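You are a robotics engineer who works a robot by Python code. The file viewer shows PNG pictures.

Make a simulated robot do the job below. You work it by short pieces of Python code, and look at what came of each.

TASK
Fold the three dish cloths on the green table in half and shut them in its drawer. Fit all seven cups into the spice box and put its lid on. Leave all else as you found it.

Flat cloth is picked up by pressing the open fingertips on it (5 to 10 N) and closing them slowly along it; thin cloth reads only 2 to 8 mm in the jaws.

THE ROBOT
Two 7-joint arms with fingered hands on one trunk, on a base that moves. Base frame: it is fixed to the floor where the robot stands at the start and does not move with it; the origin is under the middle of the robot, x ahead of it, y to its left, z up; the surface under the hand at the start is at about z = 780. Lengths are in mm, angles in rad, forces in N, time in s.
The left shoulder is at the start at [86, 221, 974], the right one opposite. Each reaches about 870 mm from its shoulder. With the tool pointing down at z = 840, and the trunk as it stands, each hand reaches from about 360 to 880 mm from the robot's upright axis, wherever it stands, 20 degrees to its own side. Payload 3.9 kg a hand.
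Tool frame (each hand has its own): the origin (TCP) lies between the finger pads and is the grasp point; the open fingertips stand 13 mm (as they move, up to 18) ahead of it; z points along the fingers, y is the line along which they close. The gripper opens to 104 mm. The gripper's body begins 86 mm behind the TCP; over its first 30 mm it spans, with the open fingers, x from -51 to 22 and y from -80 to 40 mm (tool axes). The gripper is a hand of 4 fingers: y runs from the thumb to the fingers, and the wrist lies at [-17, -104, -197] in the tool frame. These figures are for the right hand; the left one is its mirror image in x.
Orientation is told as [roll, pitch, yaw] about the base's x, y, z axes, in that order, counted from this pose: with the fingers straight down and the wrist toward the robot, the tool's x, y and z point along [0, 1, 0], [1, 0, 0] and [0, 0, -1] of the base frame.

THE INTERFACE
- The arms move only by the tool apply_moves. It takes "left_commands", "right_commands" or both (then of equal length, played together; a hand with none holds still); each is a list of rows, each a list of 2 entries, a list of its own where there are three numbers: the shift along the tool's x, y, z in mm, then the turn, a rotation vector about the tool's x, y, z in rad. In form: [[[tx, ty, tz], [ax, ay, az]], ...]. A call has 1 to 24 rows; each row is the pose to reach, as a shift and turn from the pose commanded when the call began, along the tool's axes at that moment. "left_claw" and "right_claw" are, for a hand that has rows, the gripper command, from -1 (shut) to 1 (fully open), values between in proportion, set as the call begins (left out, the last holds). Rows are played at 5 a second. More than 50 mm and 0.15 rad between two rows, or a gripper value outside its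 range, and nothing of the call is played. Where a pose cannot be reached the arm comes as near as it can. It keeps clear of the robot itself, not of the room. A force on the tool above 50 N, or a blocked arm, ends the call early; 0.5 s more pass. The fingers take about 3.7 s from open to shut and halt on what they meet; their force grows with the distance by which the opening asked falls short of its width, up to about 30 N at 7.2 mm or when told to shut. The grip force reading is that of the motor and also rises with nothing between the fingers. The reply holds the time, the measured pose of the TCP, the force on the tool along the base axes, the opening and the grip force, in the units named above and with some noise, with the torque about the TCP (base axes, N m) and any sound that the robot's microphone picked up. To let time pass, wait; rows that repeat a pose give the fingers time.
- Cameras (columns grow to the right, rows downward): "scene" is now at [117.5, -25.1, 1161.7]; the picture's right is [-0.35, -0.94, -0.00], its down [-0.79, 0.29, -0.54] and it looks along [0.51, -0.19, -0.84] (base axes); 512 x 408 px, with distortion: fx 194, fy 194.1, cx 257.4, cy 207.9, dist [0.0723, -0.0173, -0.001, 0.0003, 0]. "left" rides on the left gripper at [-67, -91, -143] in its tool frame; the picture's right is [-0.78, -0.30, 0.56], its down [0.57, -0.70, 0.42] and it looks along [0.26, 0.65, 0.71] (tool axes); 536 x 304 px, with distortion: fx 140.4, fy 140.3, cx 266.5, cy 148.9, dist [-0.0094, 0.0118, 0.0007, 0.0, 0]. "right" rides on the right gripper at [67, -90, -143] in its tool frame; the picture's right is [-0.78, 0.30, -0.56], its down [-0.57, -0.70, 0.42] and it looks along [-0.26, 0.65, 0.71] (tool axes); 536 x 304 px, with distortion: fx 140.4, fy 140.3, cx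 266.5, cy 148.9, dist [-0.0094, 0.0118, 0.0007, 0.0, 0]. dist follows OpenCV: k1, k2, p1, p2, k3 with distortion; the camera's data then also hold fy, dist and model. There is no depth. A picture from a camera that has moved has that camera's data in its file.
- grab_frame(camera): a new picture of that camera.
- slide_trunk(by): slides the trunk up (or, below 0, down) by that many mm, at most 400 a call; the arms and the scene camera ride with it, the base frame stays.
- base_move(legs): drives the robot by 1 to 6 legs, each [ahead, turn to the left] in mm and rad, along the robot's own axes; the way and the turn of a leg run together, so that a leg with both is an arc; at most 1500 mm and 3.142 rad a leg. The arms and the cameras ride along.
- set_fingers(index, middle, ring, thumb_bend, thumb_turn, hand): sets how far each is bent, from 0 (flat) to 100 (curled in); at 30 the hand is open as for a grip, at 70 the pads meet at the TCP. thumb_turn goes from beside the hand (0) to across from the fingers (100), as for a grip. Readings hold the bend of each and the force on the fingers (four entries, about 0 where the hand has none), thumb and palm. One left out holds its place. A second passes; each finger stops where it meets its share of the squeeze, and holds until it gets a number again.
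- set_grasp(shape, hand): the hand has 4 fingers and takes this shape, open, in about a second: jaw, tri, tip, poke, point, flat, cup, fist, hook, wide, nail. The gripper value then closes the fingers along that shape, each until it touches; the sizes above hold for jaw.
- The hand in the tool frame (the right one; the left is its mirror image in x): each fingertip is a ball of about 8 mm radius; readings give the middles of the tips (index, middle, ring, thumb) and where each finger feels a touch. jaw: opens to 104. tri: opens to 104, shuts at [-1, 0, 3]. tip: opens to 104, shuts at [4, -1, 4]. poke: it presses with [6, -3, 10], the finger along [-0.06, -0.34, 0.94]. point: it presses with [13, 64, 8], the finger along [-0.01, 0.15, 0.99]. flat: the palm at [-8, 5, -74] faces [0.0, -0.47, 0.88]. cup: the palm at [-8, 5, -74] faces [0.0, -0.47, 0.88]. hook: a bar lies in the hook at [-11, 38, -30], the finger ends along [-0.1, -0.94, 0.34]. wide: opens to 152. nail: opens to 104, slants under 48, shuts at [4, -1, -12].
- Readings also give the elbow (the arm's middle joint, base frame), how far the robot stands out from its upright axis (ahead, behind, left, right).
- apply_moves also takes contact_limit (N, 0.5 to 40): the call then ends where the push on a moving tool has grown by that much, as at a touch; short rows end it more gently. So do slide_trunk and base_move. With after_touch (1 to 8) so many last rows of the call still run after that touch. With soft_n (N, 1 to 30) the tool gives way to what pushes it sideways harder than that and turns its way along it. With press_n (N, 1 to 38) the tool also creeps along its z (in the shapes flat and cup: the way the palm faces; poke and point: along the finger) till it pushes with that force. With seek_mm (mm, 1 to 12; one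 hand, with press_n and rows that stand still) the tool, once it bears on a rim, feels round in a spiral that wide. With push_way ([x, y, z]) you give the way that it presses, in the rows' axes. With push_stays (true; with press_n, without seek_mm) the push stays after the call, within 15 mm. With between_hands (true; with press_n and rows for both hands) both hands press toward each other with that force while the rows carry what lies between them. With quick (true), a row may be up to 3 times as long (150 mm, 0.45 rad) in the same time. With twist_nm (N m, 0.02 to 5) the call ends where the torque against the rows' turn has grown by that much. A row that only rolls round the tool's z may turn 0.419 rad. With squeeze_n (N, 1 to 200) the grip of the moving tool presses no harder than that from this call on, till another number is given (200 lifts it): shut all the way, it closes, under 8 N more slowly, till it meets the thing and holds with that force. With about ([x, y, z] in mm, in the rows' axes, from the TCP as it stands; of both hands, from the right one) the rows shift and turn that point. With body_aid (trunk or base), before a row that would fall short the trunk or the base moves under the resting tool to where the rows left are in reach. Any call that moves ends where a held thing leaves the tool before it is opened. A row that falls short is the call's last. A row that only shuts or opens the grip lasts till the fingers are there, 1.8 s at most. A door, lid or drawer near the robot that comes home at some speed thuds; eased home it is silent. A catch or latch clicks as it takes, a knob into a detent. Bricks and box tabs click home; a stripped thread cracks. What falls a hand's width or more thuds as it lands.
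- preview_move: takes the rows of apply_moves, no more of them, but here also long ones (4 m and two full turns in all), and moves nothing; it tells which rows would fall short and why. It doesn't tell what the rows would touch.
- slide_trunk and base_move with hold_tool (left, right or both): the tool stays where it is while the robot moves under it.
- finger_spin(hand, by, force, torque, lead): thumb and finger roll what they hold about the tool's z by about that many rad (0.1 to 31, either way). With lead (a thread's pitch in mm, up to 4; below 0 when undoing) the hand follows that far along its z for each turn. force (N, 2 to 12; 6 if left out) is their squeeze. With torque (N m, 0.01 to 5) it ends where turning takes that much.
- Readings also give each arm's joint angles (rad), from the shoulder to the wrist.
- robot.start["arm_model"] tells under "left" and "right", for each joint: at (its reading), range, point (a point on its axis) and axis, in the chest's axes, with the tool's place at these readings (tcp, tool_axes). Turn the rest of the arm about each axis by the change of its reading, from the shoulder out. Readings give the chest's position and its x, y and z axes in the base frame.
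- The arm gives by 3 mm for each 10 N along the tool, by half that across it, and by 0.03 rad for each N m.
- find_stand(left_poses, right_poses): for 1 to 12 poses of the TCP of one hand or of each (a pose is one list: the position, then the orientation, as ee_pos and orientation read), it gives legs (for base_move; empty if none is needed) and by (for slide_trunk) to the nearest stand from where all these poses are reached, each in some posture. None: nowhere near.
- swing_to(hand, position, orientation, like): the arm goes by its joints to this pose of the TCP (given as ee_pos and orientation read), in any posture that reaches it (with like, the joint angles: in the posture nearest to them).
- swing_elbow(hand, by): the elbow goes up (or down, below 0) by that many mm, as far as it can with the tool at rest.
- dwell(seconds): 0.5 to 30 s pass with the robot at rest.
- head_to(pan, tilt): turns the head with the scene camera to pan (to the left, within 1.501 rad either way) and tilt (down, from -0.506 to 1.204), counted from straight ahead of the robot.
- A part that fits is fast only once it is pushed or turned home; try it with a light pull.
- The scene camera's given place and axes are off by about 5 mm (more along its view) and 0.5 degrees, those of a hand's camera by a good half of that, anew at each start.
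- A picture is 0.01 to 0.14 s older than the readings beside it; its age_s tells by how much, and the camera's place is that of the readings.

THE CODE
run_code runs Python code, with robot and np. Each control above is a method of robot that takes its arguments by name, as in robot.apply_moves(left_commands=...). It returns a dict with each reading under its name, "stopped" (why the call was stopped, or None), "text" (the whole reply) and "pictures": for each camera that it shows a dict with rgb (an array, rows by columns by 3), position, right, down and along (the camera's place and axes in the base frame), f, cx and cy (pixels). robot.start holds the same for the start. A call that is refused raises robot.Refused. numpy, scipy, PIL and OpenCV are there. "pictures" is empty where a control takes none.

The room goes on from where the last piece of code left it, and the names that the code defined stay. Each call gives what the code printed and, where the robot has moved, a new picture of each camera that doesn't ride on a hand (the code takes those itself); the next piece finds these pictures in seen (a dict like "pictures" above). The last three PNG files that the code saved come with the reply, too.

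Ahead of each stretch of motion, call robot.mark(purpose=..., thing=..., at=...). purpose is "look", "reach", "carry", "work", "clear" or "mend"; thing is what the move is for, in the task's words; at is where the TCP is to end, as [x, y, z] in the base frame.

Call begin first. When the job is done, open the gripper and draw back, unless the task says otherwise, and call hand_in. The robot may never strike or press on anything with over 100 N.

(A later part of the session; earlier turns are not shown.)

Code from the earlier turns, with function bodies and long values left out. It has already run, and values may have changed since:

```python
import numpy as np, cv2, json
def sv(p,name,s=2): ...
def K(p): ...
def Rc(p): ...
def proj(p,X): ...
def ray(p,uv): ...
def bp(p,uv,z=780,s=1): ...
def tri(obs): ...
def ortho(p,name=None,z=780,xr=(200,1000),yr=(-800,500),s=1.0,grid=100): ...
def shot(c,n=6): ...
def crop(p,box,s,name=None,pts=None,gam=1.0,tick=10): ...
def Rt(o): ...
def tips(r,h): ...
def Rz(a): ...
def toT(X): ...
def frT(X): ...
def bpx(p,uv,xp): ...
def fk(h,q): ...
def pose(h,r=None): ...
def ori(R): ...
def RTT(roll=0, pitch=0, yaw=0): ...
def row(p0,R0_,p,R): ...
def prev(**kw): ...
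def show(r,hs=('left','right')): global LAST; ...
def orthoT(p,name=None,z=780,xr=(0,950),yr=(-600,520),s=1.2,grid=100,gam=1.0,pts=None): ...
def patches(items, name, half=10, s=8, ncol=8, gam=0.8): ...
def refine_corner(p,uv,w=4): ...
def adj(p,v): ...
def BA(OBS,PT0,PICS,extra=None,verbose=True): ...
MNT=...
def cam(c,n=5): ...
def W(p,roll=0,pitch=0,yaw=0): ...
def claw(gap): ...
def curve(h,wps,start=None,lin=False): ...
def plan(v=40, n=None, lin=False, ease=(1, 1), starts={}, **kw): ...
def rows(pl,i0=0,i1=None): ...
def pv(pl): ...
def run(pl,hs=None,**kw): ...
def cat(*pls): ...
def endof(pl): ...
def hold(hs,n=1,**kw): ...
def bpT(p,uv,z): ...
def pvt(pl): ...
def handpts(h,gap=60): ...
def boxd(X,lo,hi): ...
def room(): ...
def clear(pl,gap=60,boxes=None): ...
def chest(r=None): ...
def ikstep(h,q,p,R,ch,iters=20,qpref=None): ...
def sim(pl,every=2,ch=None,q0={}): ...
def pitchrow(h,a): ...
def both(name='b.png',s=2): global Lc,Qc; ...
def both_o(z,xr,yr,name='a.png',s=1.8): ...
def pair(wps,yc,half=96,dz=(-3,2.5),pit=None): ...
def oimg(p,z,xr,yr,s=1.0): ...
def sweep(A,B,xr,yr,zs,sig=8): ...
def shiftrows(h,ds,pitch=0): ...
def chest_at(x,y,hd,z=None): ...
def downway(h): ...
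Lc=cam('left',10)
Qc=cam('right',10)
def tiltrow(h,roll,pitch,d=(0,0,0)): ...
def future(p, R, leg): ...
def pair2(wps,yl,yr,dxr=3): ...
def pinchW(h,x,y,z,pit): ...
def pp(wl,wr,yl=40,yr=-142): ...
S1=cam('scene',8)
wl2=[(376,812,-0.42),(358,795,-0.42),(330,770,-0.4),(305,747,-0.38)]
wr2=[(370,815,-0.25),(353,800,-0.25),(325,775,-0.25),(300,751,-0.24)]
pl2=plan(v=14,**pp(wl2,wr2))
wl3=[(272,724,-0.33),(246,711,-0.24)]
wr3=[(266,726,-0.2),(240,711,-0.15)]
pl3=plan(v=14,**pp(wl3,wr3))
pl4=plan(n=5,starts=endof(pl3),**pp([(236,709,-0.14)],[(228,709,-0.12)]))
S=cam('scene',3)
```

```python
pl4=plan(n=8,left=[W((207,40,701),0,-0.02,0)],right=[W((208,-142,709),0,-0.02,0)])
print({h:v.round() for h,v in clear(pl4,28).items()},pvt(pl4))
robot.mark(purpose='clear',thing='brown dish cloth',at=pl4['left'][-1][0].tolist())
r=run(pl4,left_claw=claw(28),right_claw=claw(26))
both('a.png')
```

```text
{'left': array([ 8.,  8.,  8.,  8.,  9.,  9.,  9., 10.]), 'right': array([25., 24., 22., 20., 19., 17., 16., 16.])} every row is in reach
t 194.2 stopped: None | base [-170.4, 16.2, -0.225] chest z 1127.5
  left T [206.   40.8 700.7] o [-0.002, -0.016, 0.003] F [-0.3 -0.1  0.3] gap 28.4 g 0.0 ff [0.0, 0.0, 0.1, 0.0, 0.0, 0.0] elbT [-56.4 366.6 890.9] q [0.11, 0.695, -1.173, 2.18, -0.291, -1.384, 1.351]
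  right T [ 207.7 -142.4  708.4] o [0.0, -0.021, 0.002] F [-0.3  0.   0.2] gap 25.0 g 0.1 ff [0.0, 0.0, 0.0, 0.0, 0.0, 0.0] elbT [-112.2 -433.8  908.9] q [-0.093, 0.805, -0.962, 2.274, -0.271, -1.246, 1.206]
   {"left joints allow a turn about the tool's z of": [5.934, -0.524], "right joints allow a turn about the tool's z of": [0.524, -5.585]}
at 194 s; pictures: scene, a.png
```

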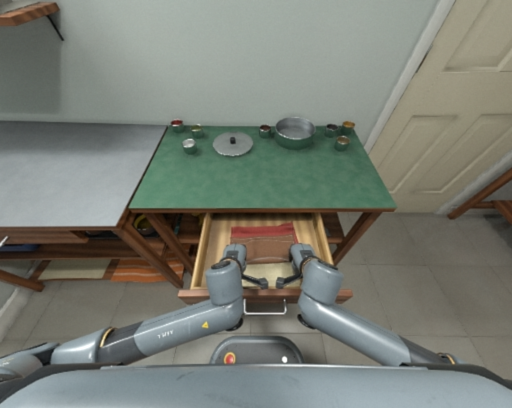

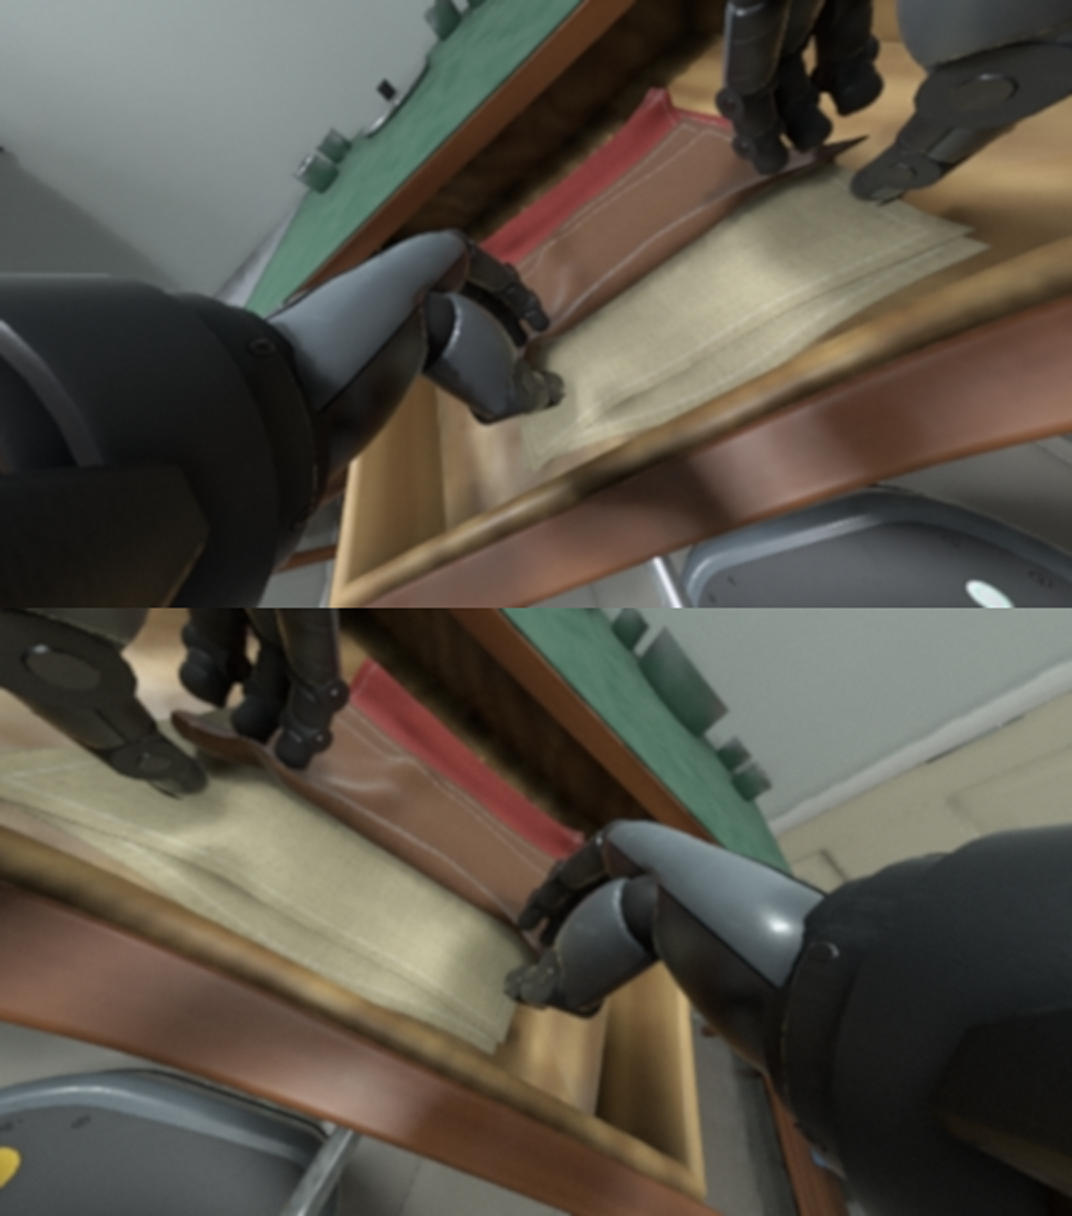

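```python
pl5=plan(v=28,left=[W((212,44,740),0,-0.04,0),W((262,85,815),0,-0.15,0)],right=[W((212,-144,745),0,-0.06,0),W((225,-160,800),0,-0.35,0)])
print({h:v.round() for h,v in clear(pl5,28).items()},pvt(pl5))
robot.mark(purpose='clear',thing='brown dish cloth',at=pl5['left'][-1][0].tolist())
r=run(pl5)
both('a.png')
S=cam('scene',5); crop(S,(190,200,340,310),6,'b.png',gam=0.8)
both_o(678,(130,420),(-230,150),'c.png',1.7)
```

```text
{'left': array([16., 29., 44., 61., 81., 83., 84.]), 'right': array([23., 31., 40., 51., 58., 64., 66.])} every row is in reach
t 196.1 stopped: None | base [-170.4, 16.2, -0.225] chest z 1127.3
  left T [262.5  83.8 816.1] o [0.002, -0.152, 0.002] F [-0.4 -0.2  0.1] gap 28.4 g 0.0 ff [0.0, 0.0, 0.1, 0.0, 0.0, 0.0] elbT [-32.5 397.6 921.9] q [0.182, 0.829, -0.96, 2.414, -0.15, -1.468, 1.232]
  right T [ 224.9 -160.6  800. ] o [0.0, -0.345, -0.005] F [-0.5 -0.1  0.5] gap 25.2 g 0.0 ff [0.0, 0.1, 0.0, 0.1, 0.1, 0.1] elbT [-137.  -459.1  938.1] q [-0.195, 0.93, -0.904, 2.442, -0.597, -1.166, 1.326]
   {"left joints allow a turn about the tool's z of": [4.887, -1.047], "right joints allow a turn about the tool's z of": [1.222, -1.396]}
at 196 s; pictures: scene, a.png, b.png, c.png
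```

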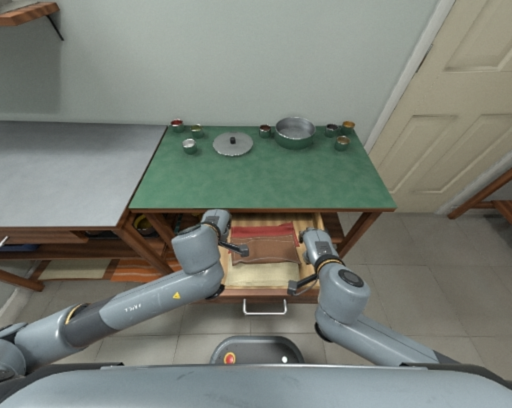

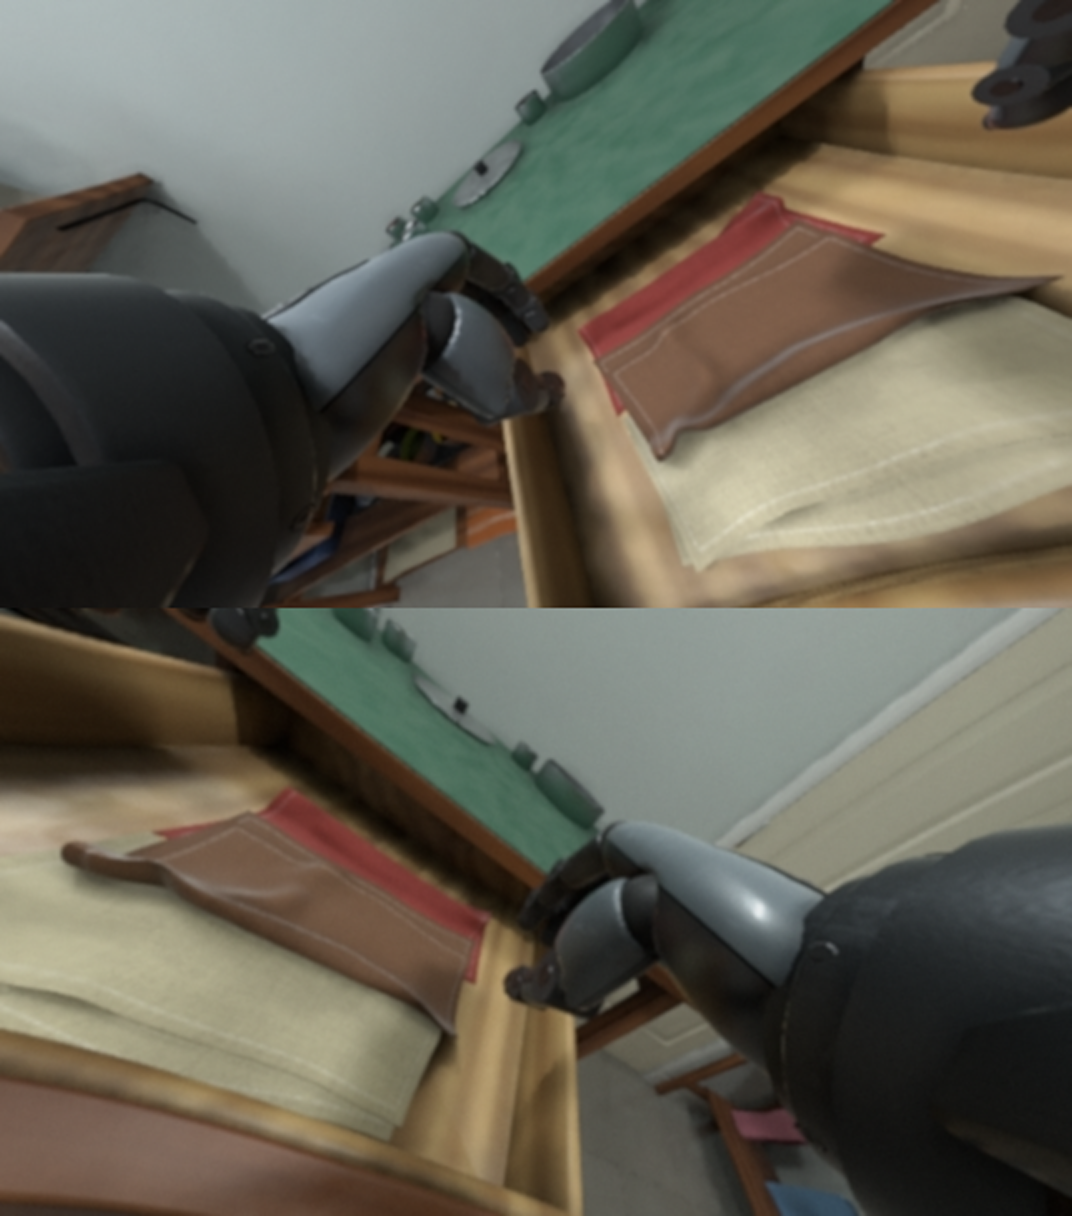

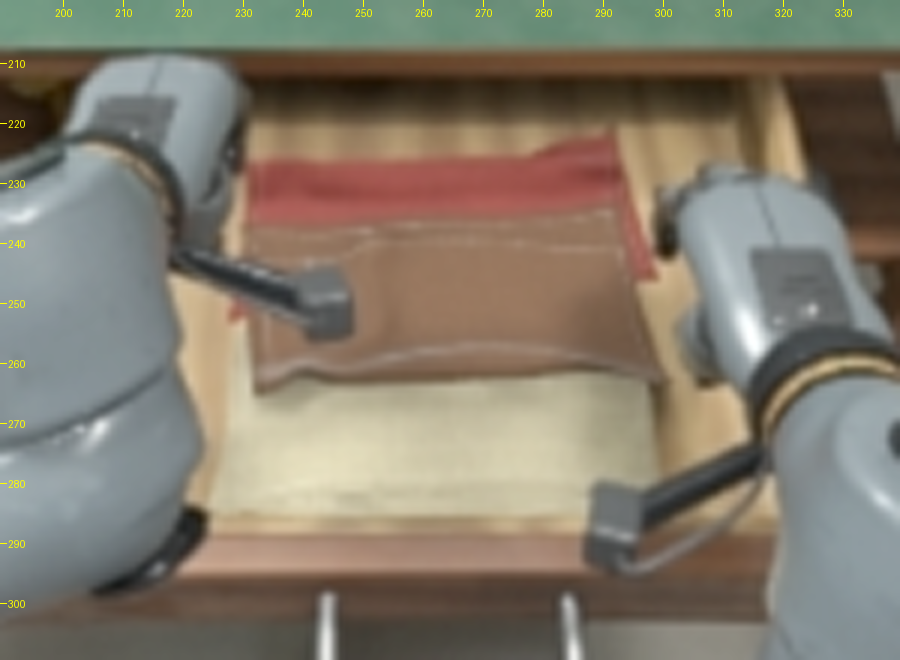

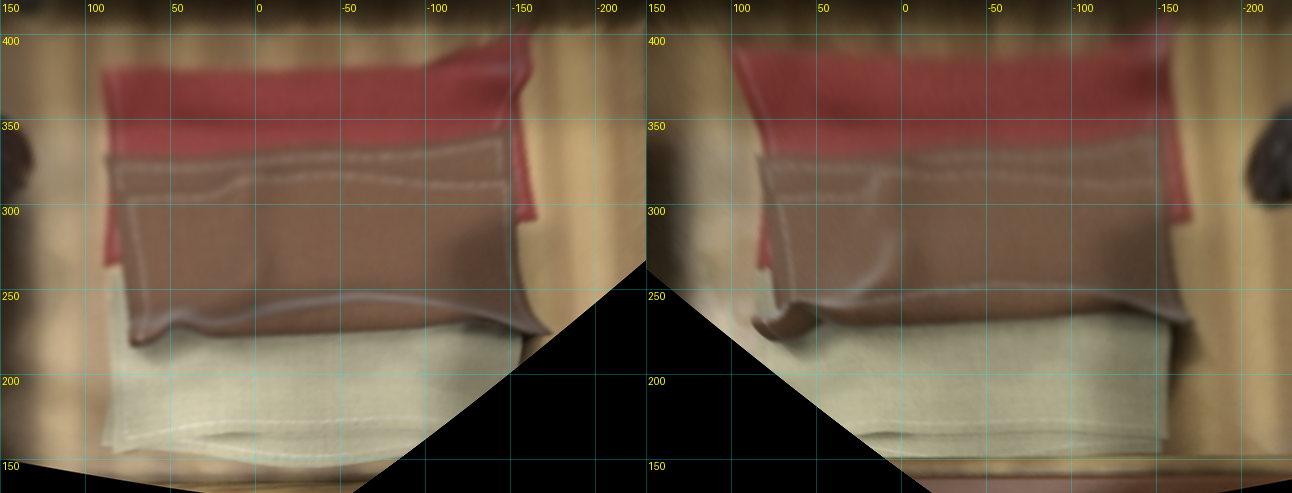

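```python
crop(Lc,(280,90,536,290),4.5,'a.png',gam=0.7)
crop(Qc,(20,80,260,270),4.5,'b.png',gam=0.7)
for z in (680,690,700,710,720):
    print(z,bpT(Lc,(400,172),z),bpT(Qc,(160,165),z),bpT(S,(268,257),z))
X,e=tri([(Lc,(529,139),1),(Qc,(227,212.5),1),(S,(300,263),1)]);print(toT(X),e)
X,e=tri([(Lc,(330,228),1),(Qc,(32,122),1),(S,(232,264),1)]);print(toT(X),e)
X,e=tri([(Lc,(298,180),1),(Qc,(126,102),1),(S,(230,236.5),1)]);print(toT(X),e)
```

```text
680 [[245.7 -64.7 680. ]] [[248.6 -39.3 680. ]] [[248.1 -55.1 680. ]]
690 [[242.1 -61.7 690. ]] [[241.5 -41.9 690. ]] [[243.6 -54.5 690. ]]
700 [[238.5 -58.7 700. ]] [[234.3 -44.4 700. ]] [[239.2 -53.9 700. ]]
710 [[234.9 -55.7 710. ]] [[227.2 -47.  710. ]] [[234.7 -53.4 710. ]]
720 [[231.3 -52.6 720. ]] [[220.1 -49.5 720. ]] [[230.3 -52.8 720. ]]
[ 219.6 -161.6  696.5] [1.9, 1.6, 0.7]
[214.3  67.3 696.5] [1.0, 1.0, 1.4]
[333.9  87.3 671.3] [2.4, 1.2, 1.6]
at 196 s; pictures: a.png, b.png
```

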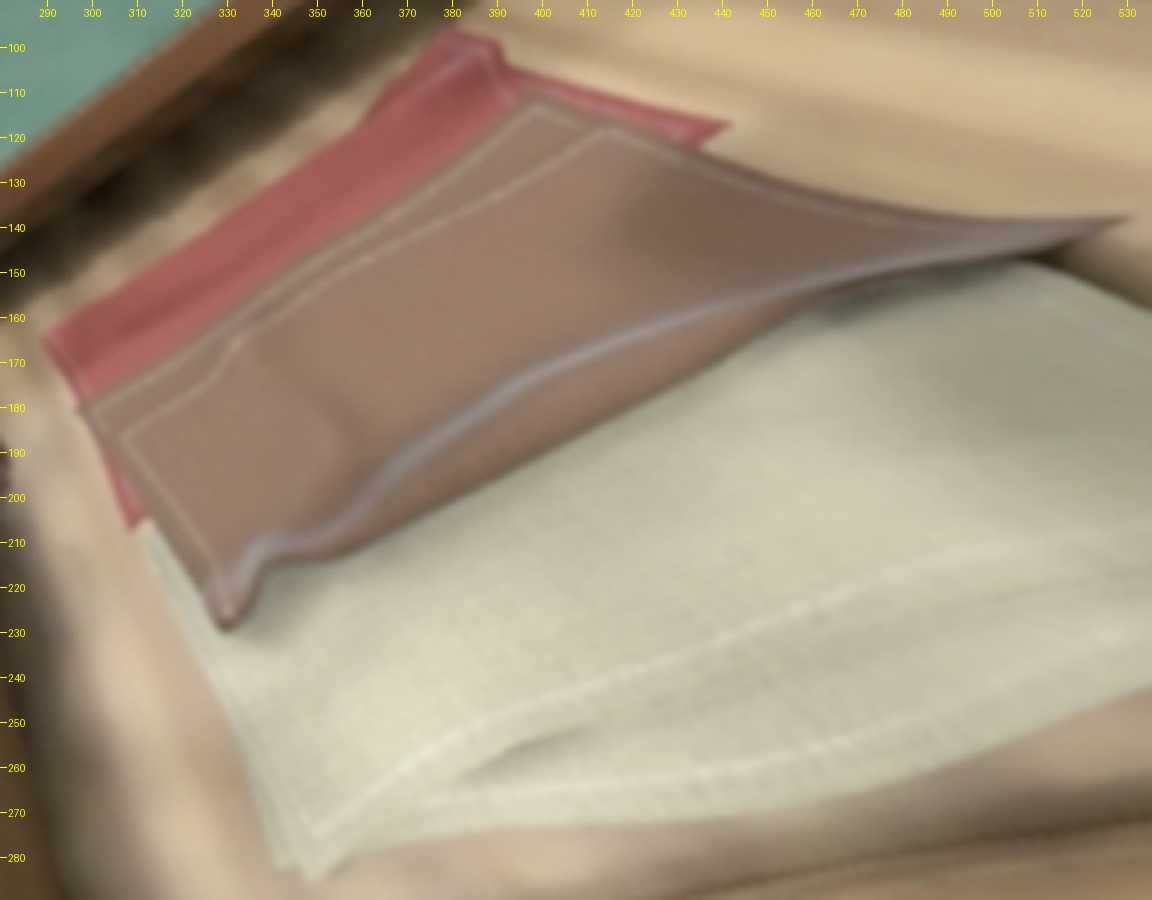

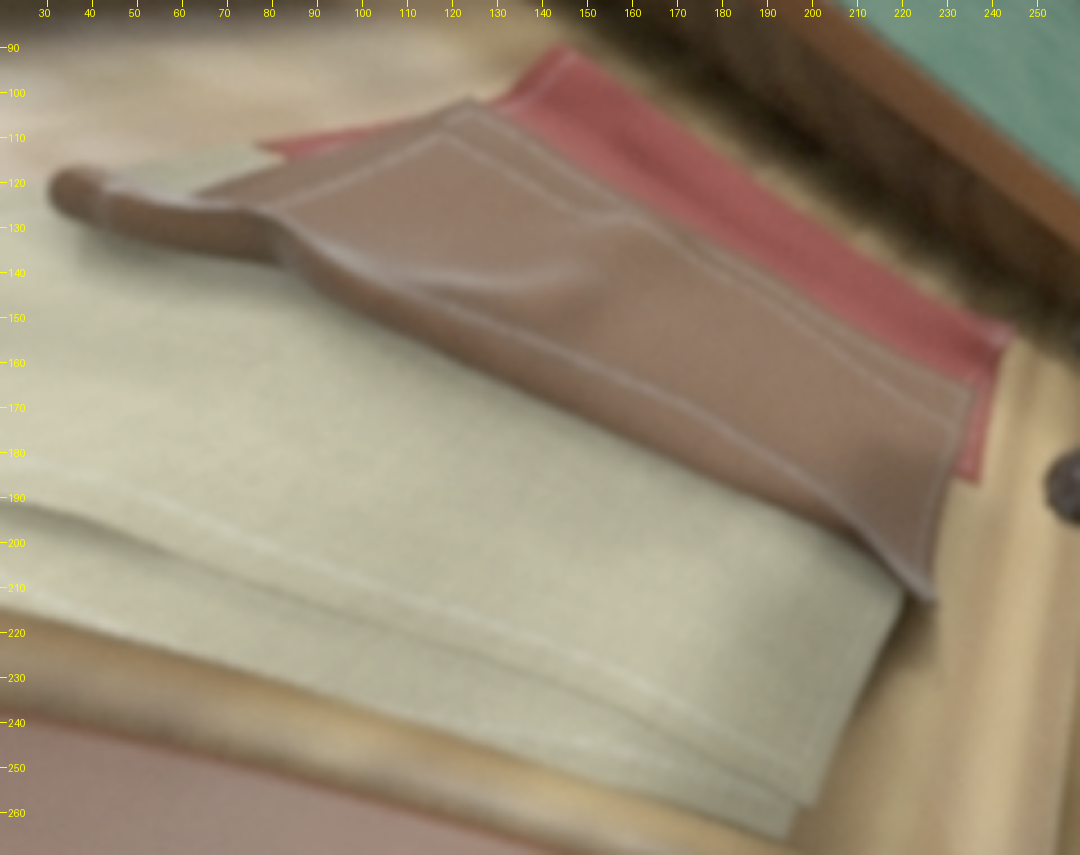

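```python
pl=plan(v=40,left=[W((285,115,850),0,-0.15,0),W((315,160,885),0,-0.12,0),W((335,190,900),0,-0.1,0),W((342,200,905),0,-0.1,0)],
        right=[W((165,-150,815),0,-0.85,0),W((95,-142,805),0,-1.08,0),W((76,-140,765),0,-1.12,0),W((82,-140,720),0,-1.12,0)])
print(len(pl['right']),pvt(pl)); print({h:v.round() for h,v in clear(pl,25).items()})
crop(S1,(160,105,370,165),6,'a.png')
orthoT(S1,'b.png',825,(600,960),(-540,460),1.2,50)
```

```text
11 every row is in reach
{'left': array([ 86.,  87.,  90.,  95.,  97.,  99., 103., 109., 113., 115., 116.]), 'right': array([69., 67., 60., 50., 39., 31., 26., 26., 16.,  8.,  4.])}
at 196 s; pictures: scene, a.png, b.png
```

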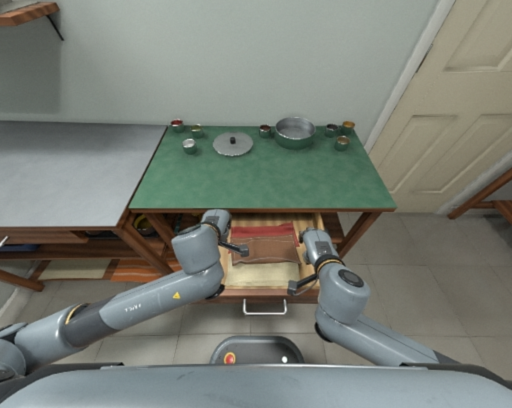

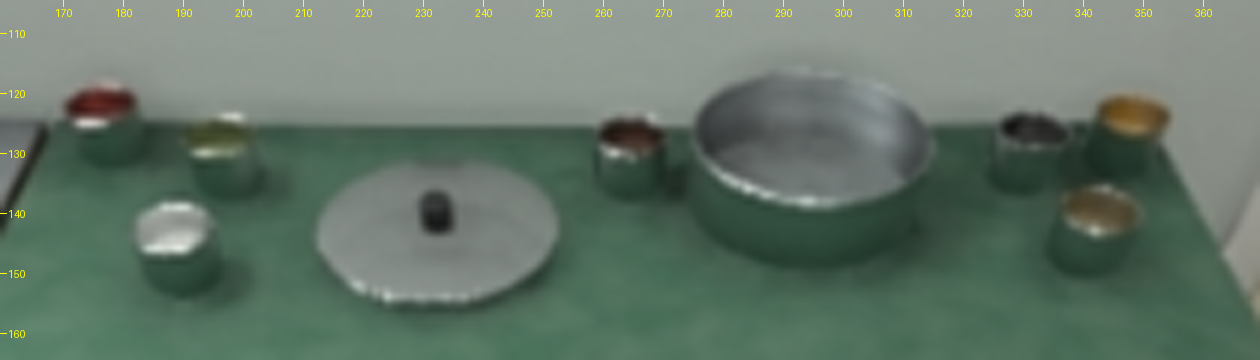

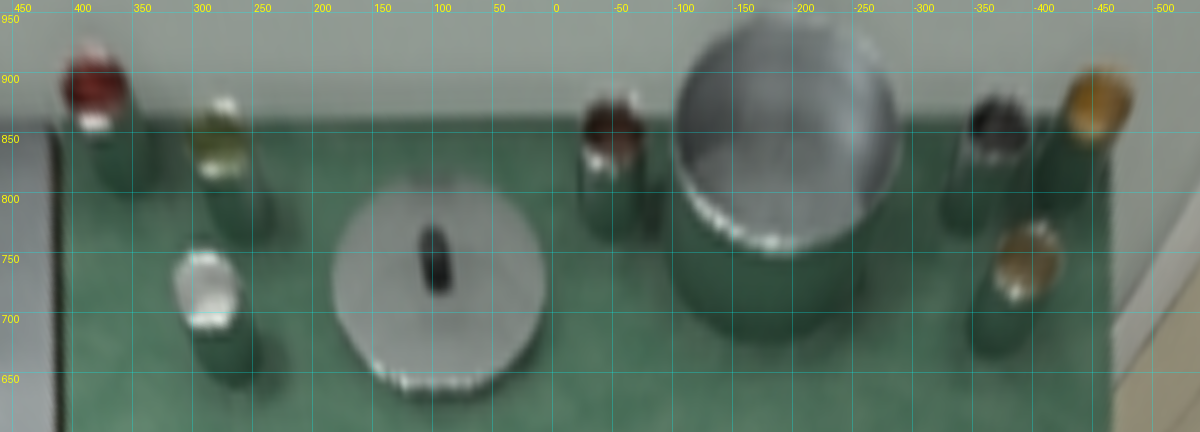

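```python
pl=plan(v=40,left=[W((285,115,850),0,-0.15,0),W((315,160,885),0,-0.12,0),W((335,190,900),0,-0.1,0),W((342,200,905),0,-0.1,0)],
        right=[W((165,-150,815),0,-0.85,0),W((95,-142,805),0,-1.08,0),W((74,-140,765),0,-1.12,0),W((78,-140,718),0,-1.12,0)])
robot.mark(purpose='reach',thing='drawer',at=pl['right'][-1][0].tolist())
r=run(pl,left_claw=claw(70))
both('a.png')
S=cam('scene',5); crop(S,(170,190,370,340),5,'b.png',gam=0.8)
print(toT(tips(r,'right')))
```

```text
t 198.7 stopped: None | base [-170.4, 16.2, -0.225] chest z 1127.4
  left T [342.9 200.6 904.7] o [-0.0, -0.1, 0.0] F [-0.2 -0.   0.2] gap 69.5 g 0.1 ff [0.1, 0.1, 0.0, 0.1, 0.0, 0.0] elbT [-23.6 448.1 989. ] q [0.211, 1.07, -0.414, 2.4, 0.49, -1.381, 0.977]
  right T [  78.9 -139.9  717.8] o [-0.002, -1.127, 0.002] F [-0.3 -0.3  2.2] gap 25.2 g 0.0 ff [0.0, 0.1, 0.0, 0.0, 0.0, 0.1] elbT [-205.7 -419.5  920.3] q [-0.405, 0.775, -1.166, 1.682, -2.059, -1.475, 2.372]
   {"left joints allow a turn about the tool's z of": [4.189, -1.571], "right joints allow a turn about the tool's z of": [0.873, -1.745]}
[[  91.8 -130.4  735. ]
 [  92.1 -151.4  735.1]
 [  88.4 -170.8  737.5]
 [  72.7 -139.9  696.7]]
at 199 s; pictures: scene, a.png, b.png
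```

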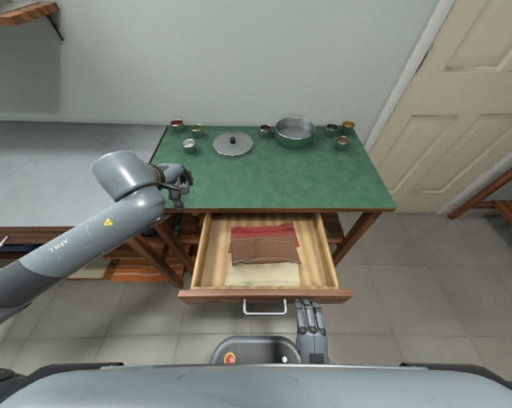

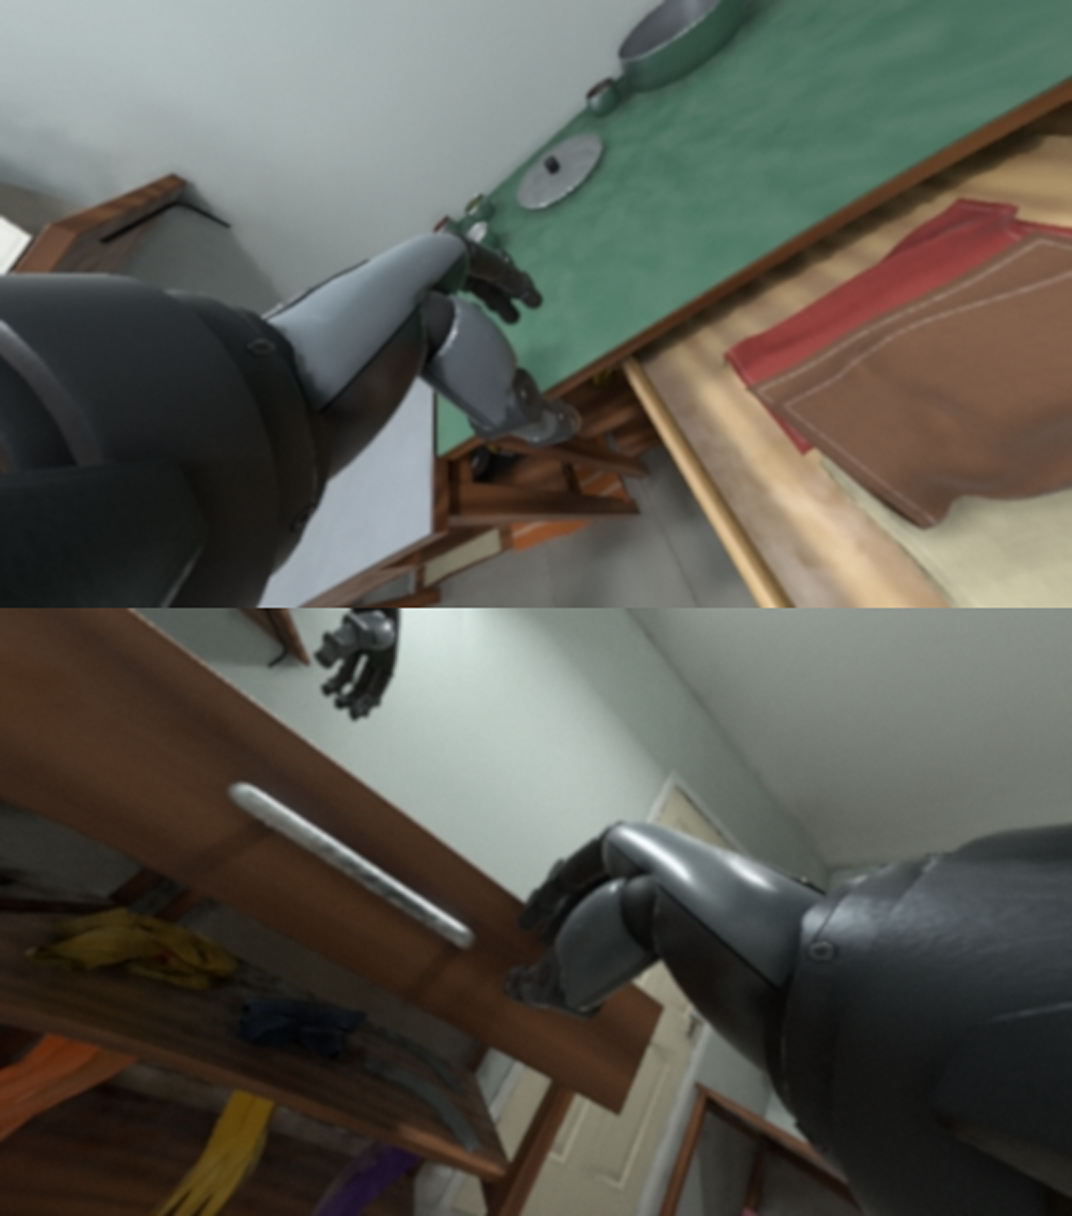

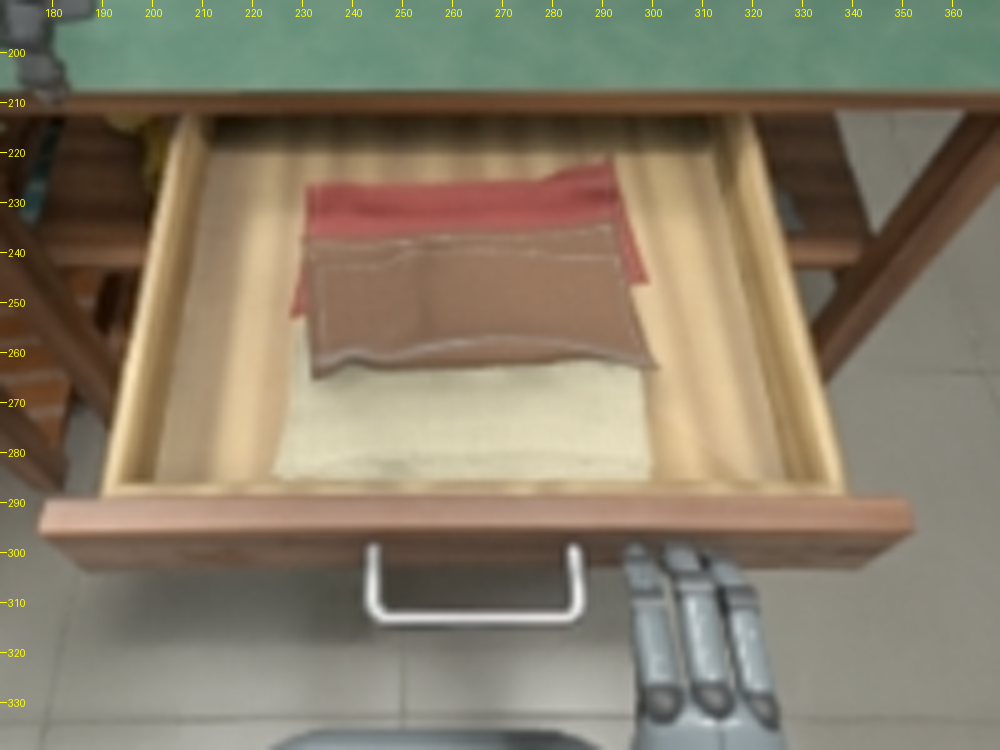

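```python
robot.mark(purpose='work',thing='drawer',at=frT(np.array([354,-140,718.])).tolist())
r=show(robot.base_move(legs=[[275,0]],contact_limit=15))
print(r['text'][:300]); print(r['stands out'],toT(tips(r,'right')))
both('a.png')
```

```text
t 211.1 stopped: None | base [95.8, -43.6, -0.232] chest z 1127.6
  left T [619.9 195.4 904.7] o [0.002, -0.101, -0.007] F [-0.3 -0.2  0.2] gap 69.5 g 0.1 ff [0.0, 0.0, 0.0, 0.0, 0.0, 0.0] elbT [255.  446.2 989.1] q [0.209, 1.07, -0.414, 2.402, 0.489, -1.381, 0.977]
  right T [ 354.2 -143.5  717.9] o [-0.005, -1.126, -0.002] F [-2.6 -0.2  2.9] gap 25.2 g 0.0 ff [1.8, 0.0, 0.0, 0.0, 0.0, 0.0] elbT [  67.5 -420.8  920. ] q [-0.405, 0.777, -1.166, 1.684, -2.059, -1.475, 2.37]
clock: 211.1
left_ee_pos: [647.9, 52.2, 904.7]
left_orientation: [0.002, -0.101, -0.232]
left_force: [-0.3, -0.1, 0.2]
left_moment: [0.02, -0.04, 0.02]
left_finger_gap: 69.5
left_grip_force: 0.1
left_shape: jaw
left_bend: [43.0, 43.0, 43.0, 44.0, 99.0]
left_finger forces: [0.0, 0.0, 0.0, 0.0, 0.0, 0
[580.0, 240.0, 540.0, 480.0] [[ 367.7 -134.2  734.3]
 [ 367.4 -155.   735.2]
 [ 363.5 -174.4  737.6]
 [ 348.  -143.5  696.8]]
at 211 s; pictures: scene, a.png
```

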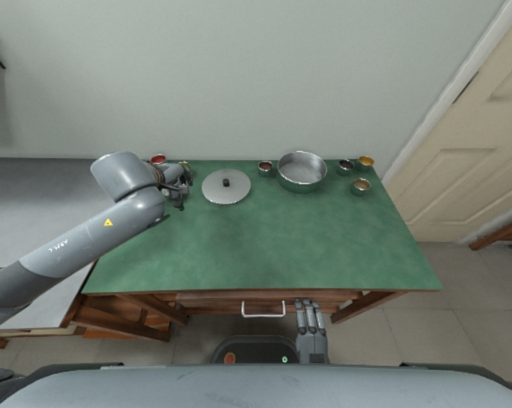

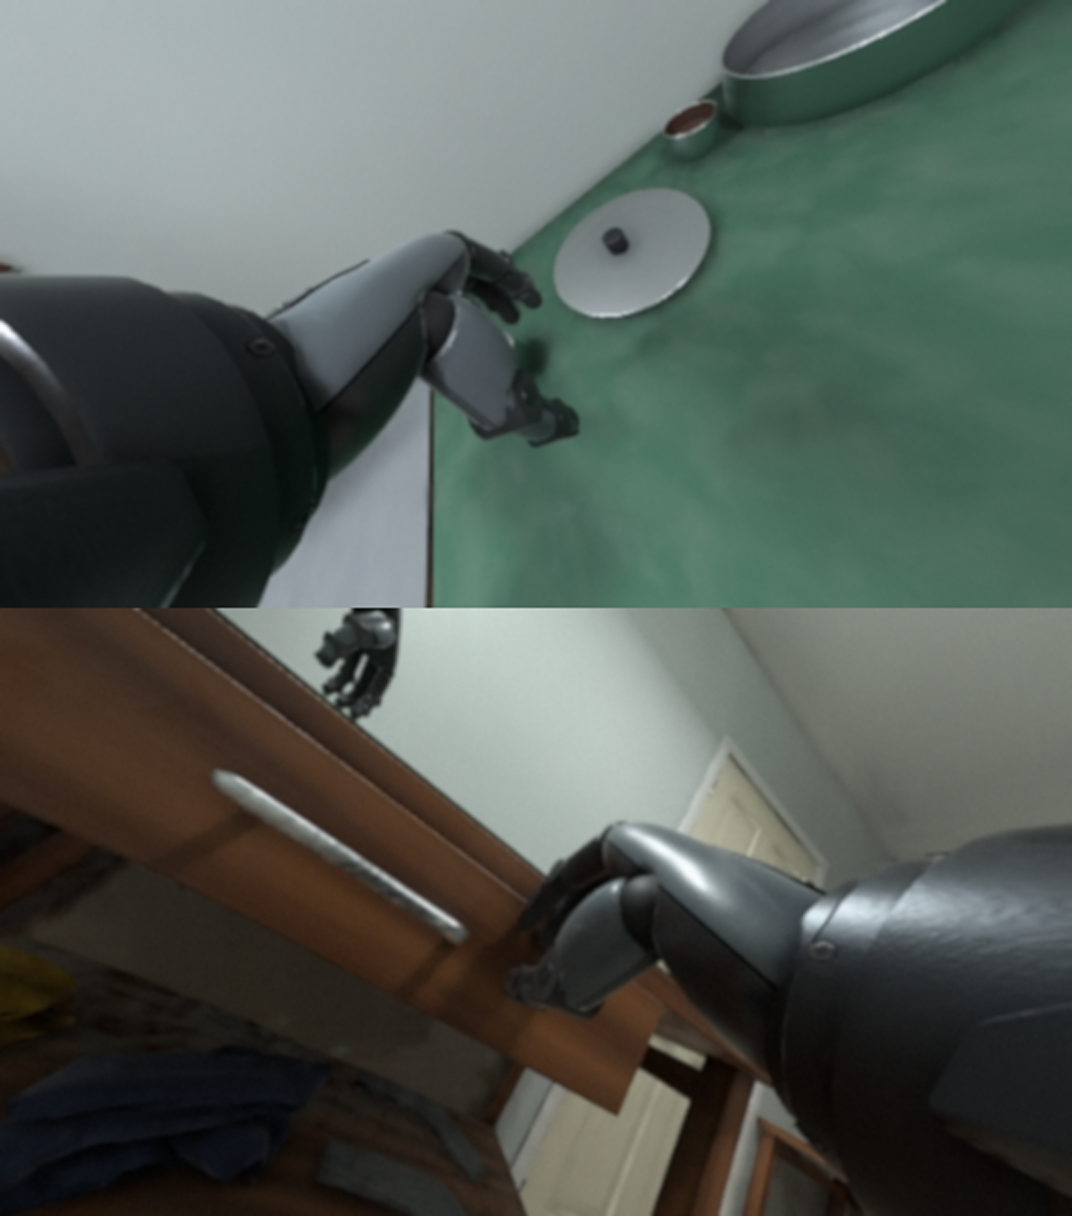

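```python
S2=cam('scene',8); L2=cam('left',8)
robot.mark(purpose='work',thing='drawer',at=frT(np.array([380,-143,712.])).tolist())
ds=[(5,0,-2),(10,0,-4),(15,0,-6),(19,0,-6),(23,0,-6),(26,0,-6),(29,0,-6),(32,0,-6),(35,0,-6),(38,0,-6)]
r=show(robot.apply_moves(right_commands=shiftrows('right',ds),contact_limit=7),('right',))
print(toT(tips(r,'right')))
Qc=cam('right',3); crop(Qc,(60,0,400,300),3,'a.png',gam=0.6)
S=cam('scene',5); crop(S,(150,260,380,350),5,'b.png',gam=0.7)
```

```text
t 213.4 stopped: stopped in row 9 (right hand): the force on the tool changed by as much as was asked; the commanded pose now lies on the row's line, as far along as the tool got | base [95.8, -43.6, -0.232] chest z 1127.6
  right T [ 377.8 -143.1  711.7] o [-0.005, -1.126, -0.002] F [-3.4 -0.5  0.4] gap 26.3 g 0.1 ff [1.1, 2.8, 0.1, 0.1, 0.1, 0.0] elbT [  79.1 -417.9  913.1] q [-0.365, 0.756, -1.147, 1.662, -2.03, -1.438, 2.377]
   {"right joints allow a turn about the tool's z of": [1.047, -1.745], 'stopped in row 9 (right hand)': "the force on the tool changed by as much as was asked; the commanded pose now lies on the row's line, as far along as the tool got"}
[[ 390.7 -134.2  729.8]
 [ 389.7 -153.9  728.5]
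 [ 387.  -174.   731.4]
 [ 371.5 -143.1  690.6]]
at 213 s; pictures: scene, a.png, b.png
```

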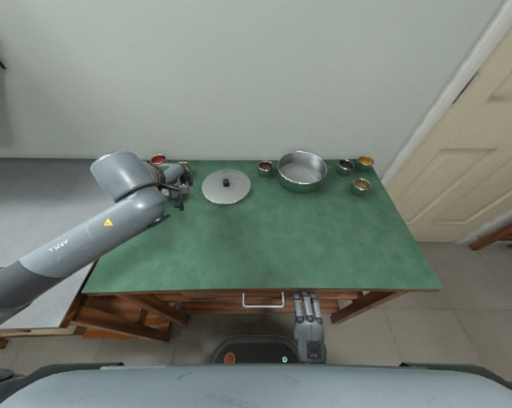

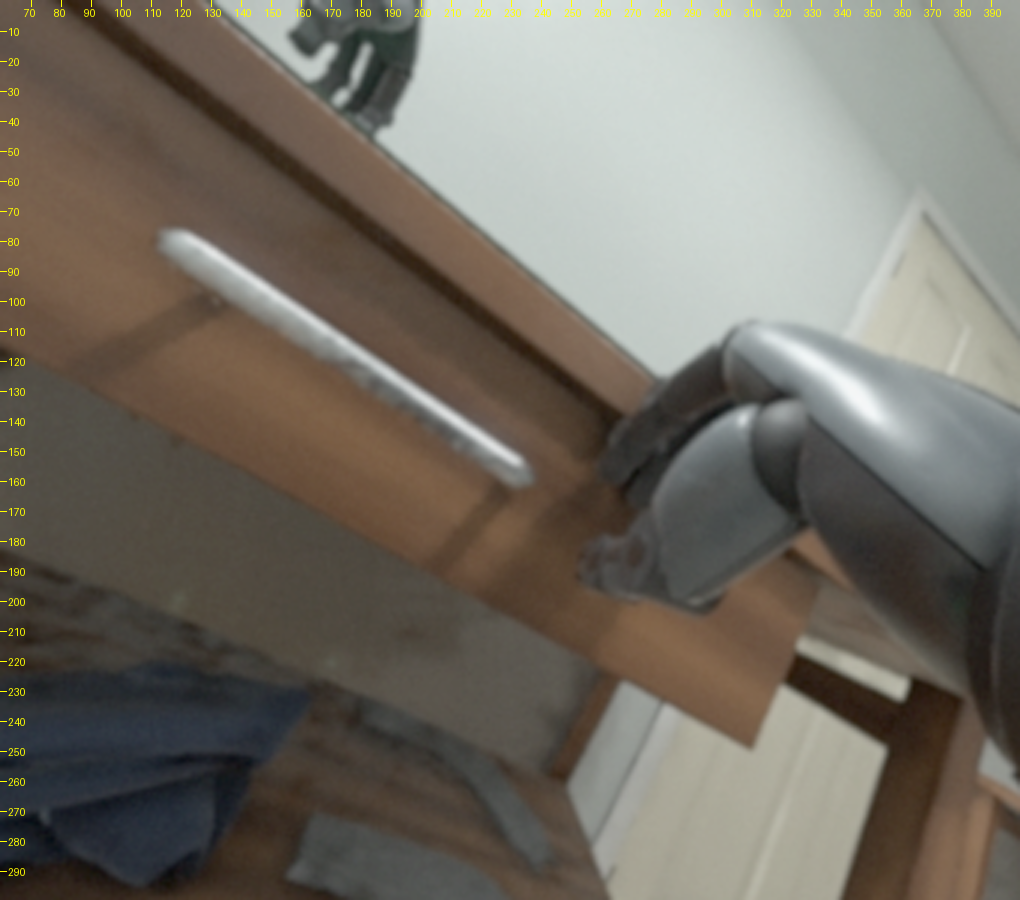

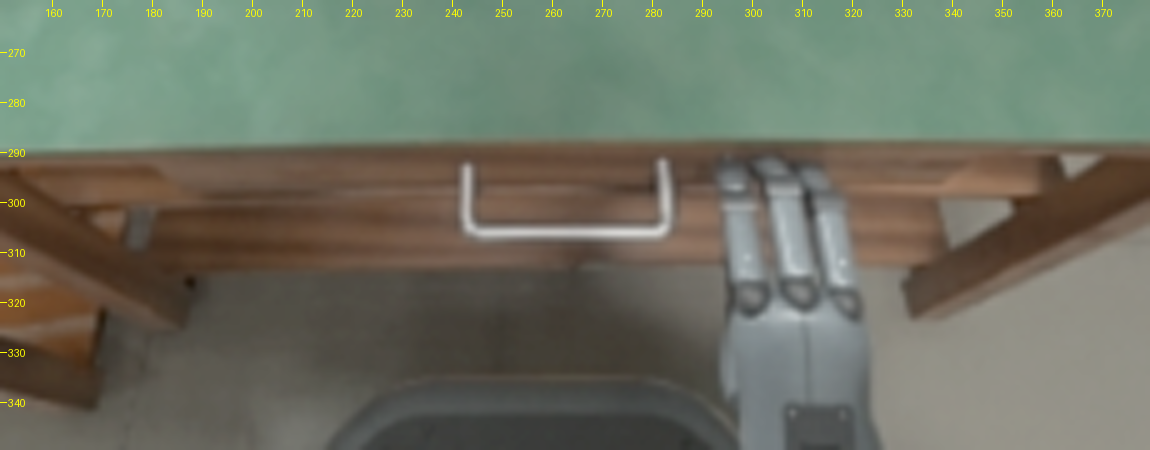

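```python
print('handle',bpT(S,(262,306),700),bpT(S,(243,305),700))
crop(S2,(245,140,385,205),8,'a.png')
crop(S2,(135,140,275,215),8,'b.png')
crop(L2,(260,0,536,170),4.5,'c.png')
print(toT(S2['position']),toT(L2['position']))
print(MNT)
```

```text
handle [[364.9 -34.7 700. ]] [[367.8  21.  700. ]]
[ 234.9  -19.8 1330.8] [ 512.8  128.7 1041.6]
{'S': array([-2. , -1.6,  1.4, -0. , -0. , -0. ]), 'Q': array([-1.9,  3.6,  4.2, -0. , -0. , -0. ]), 'L': array([-1.1, -1.2, -4.3,  0. ,  0. , -0. ])}
at 213 s; pictures: a.png, b.png, c.png
```

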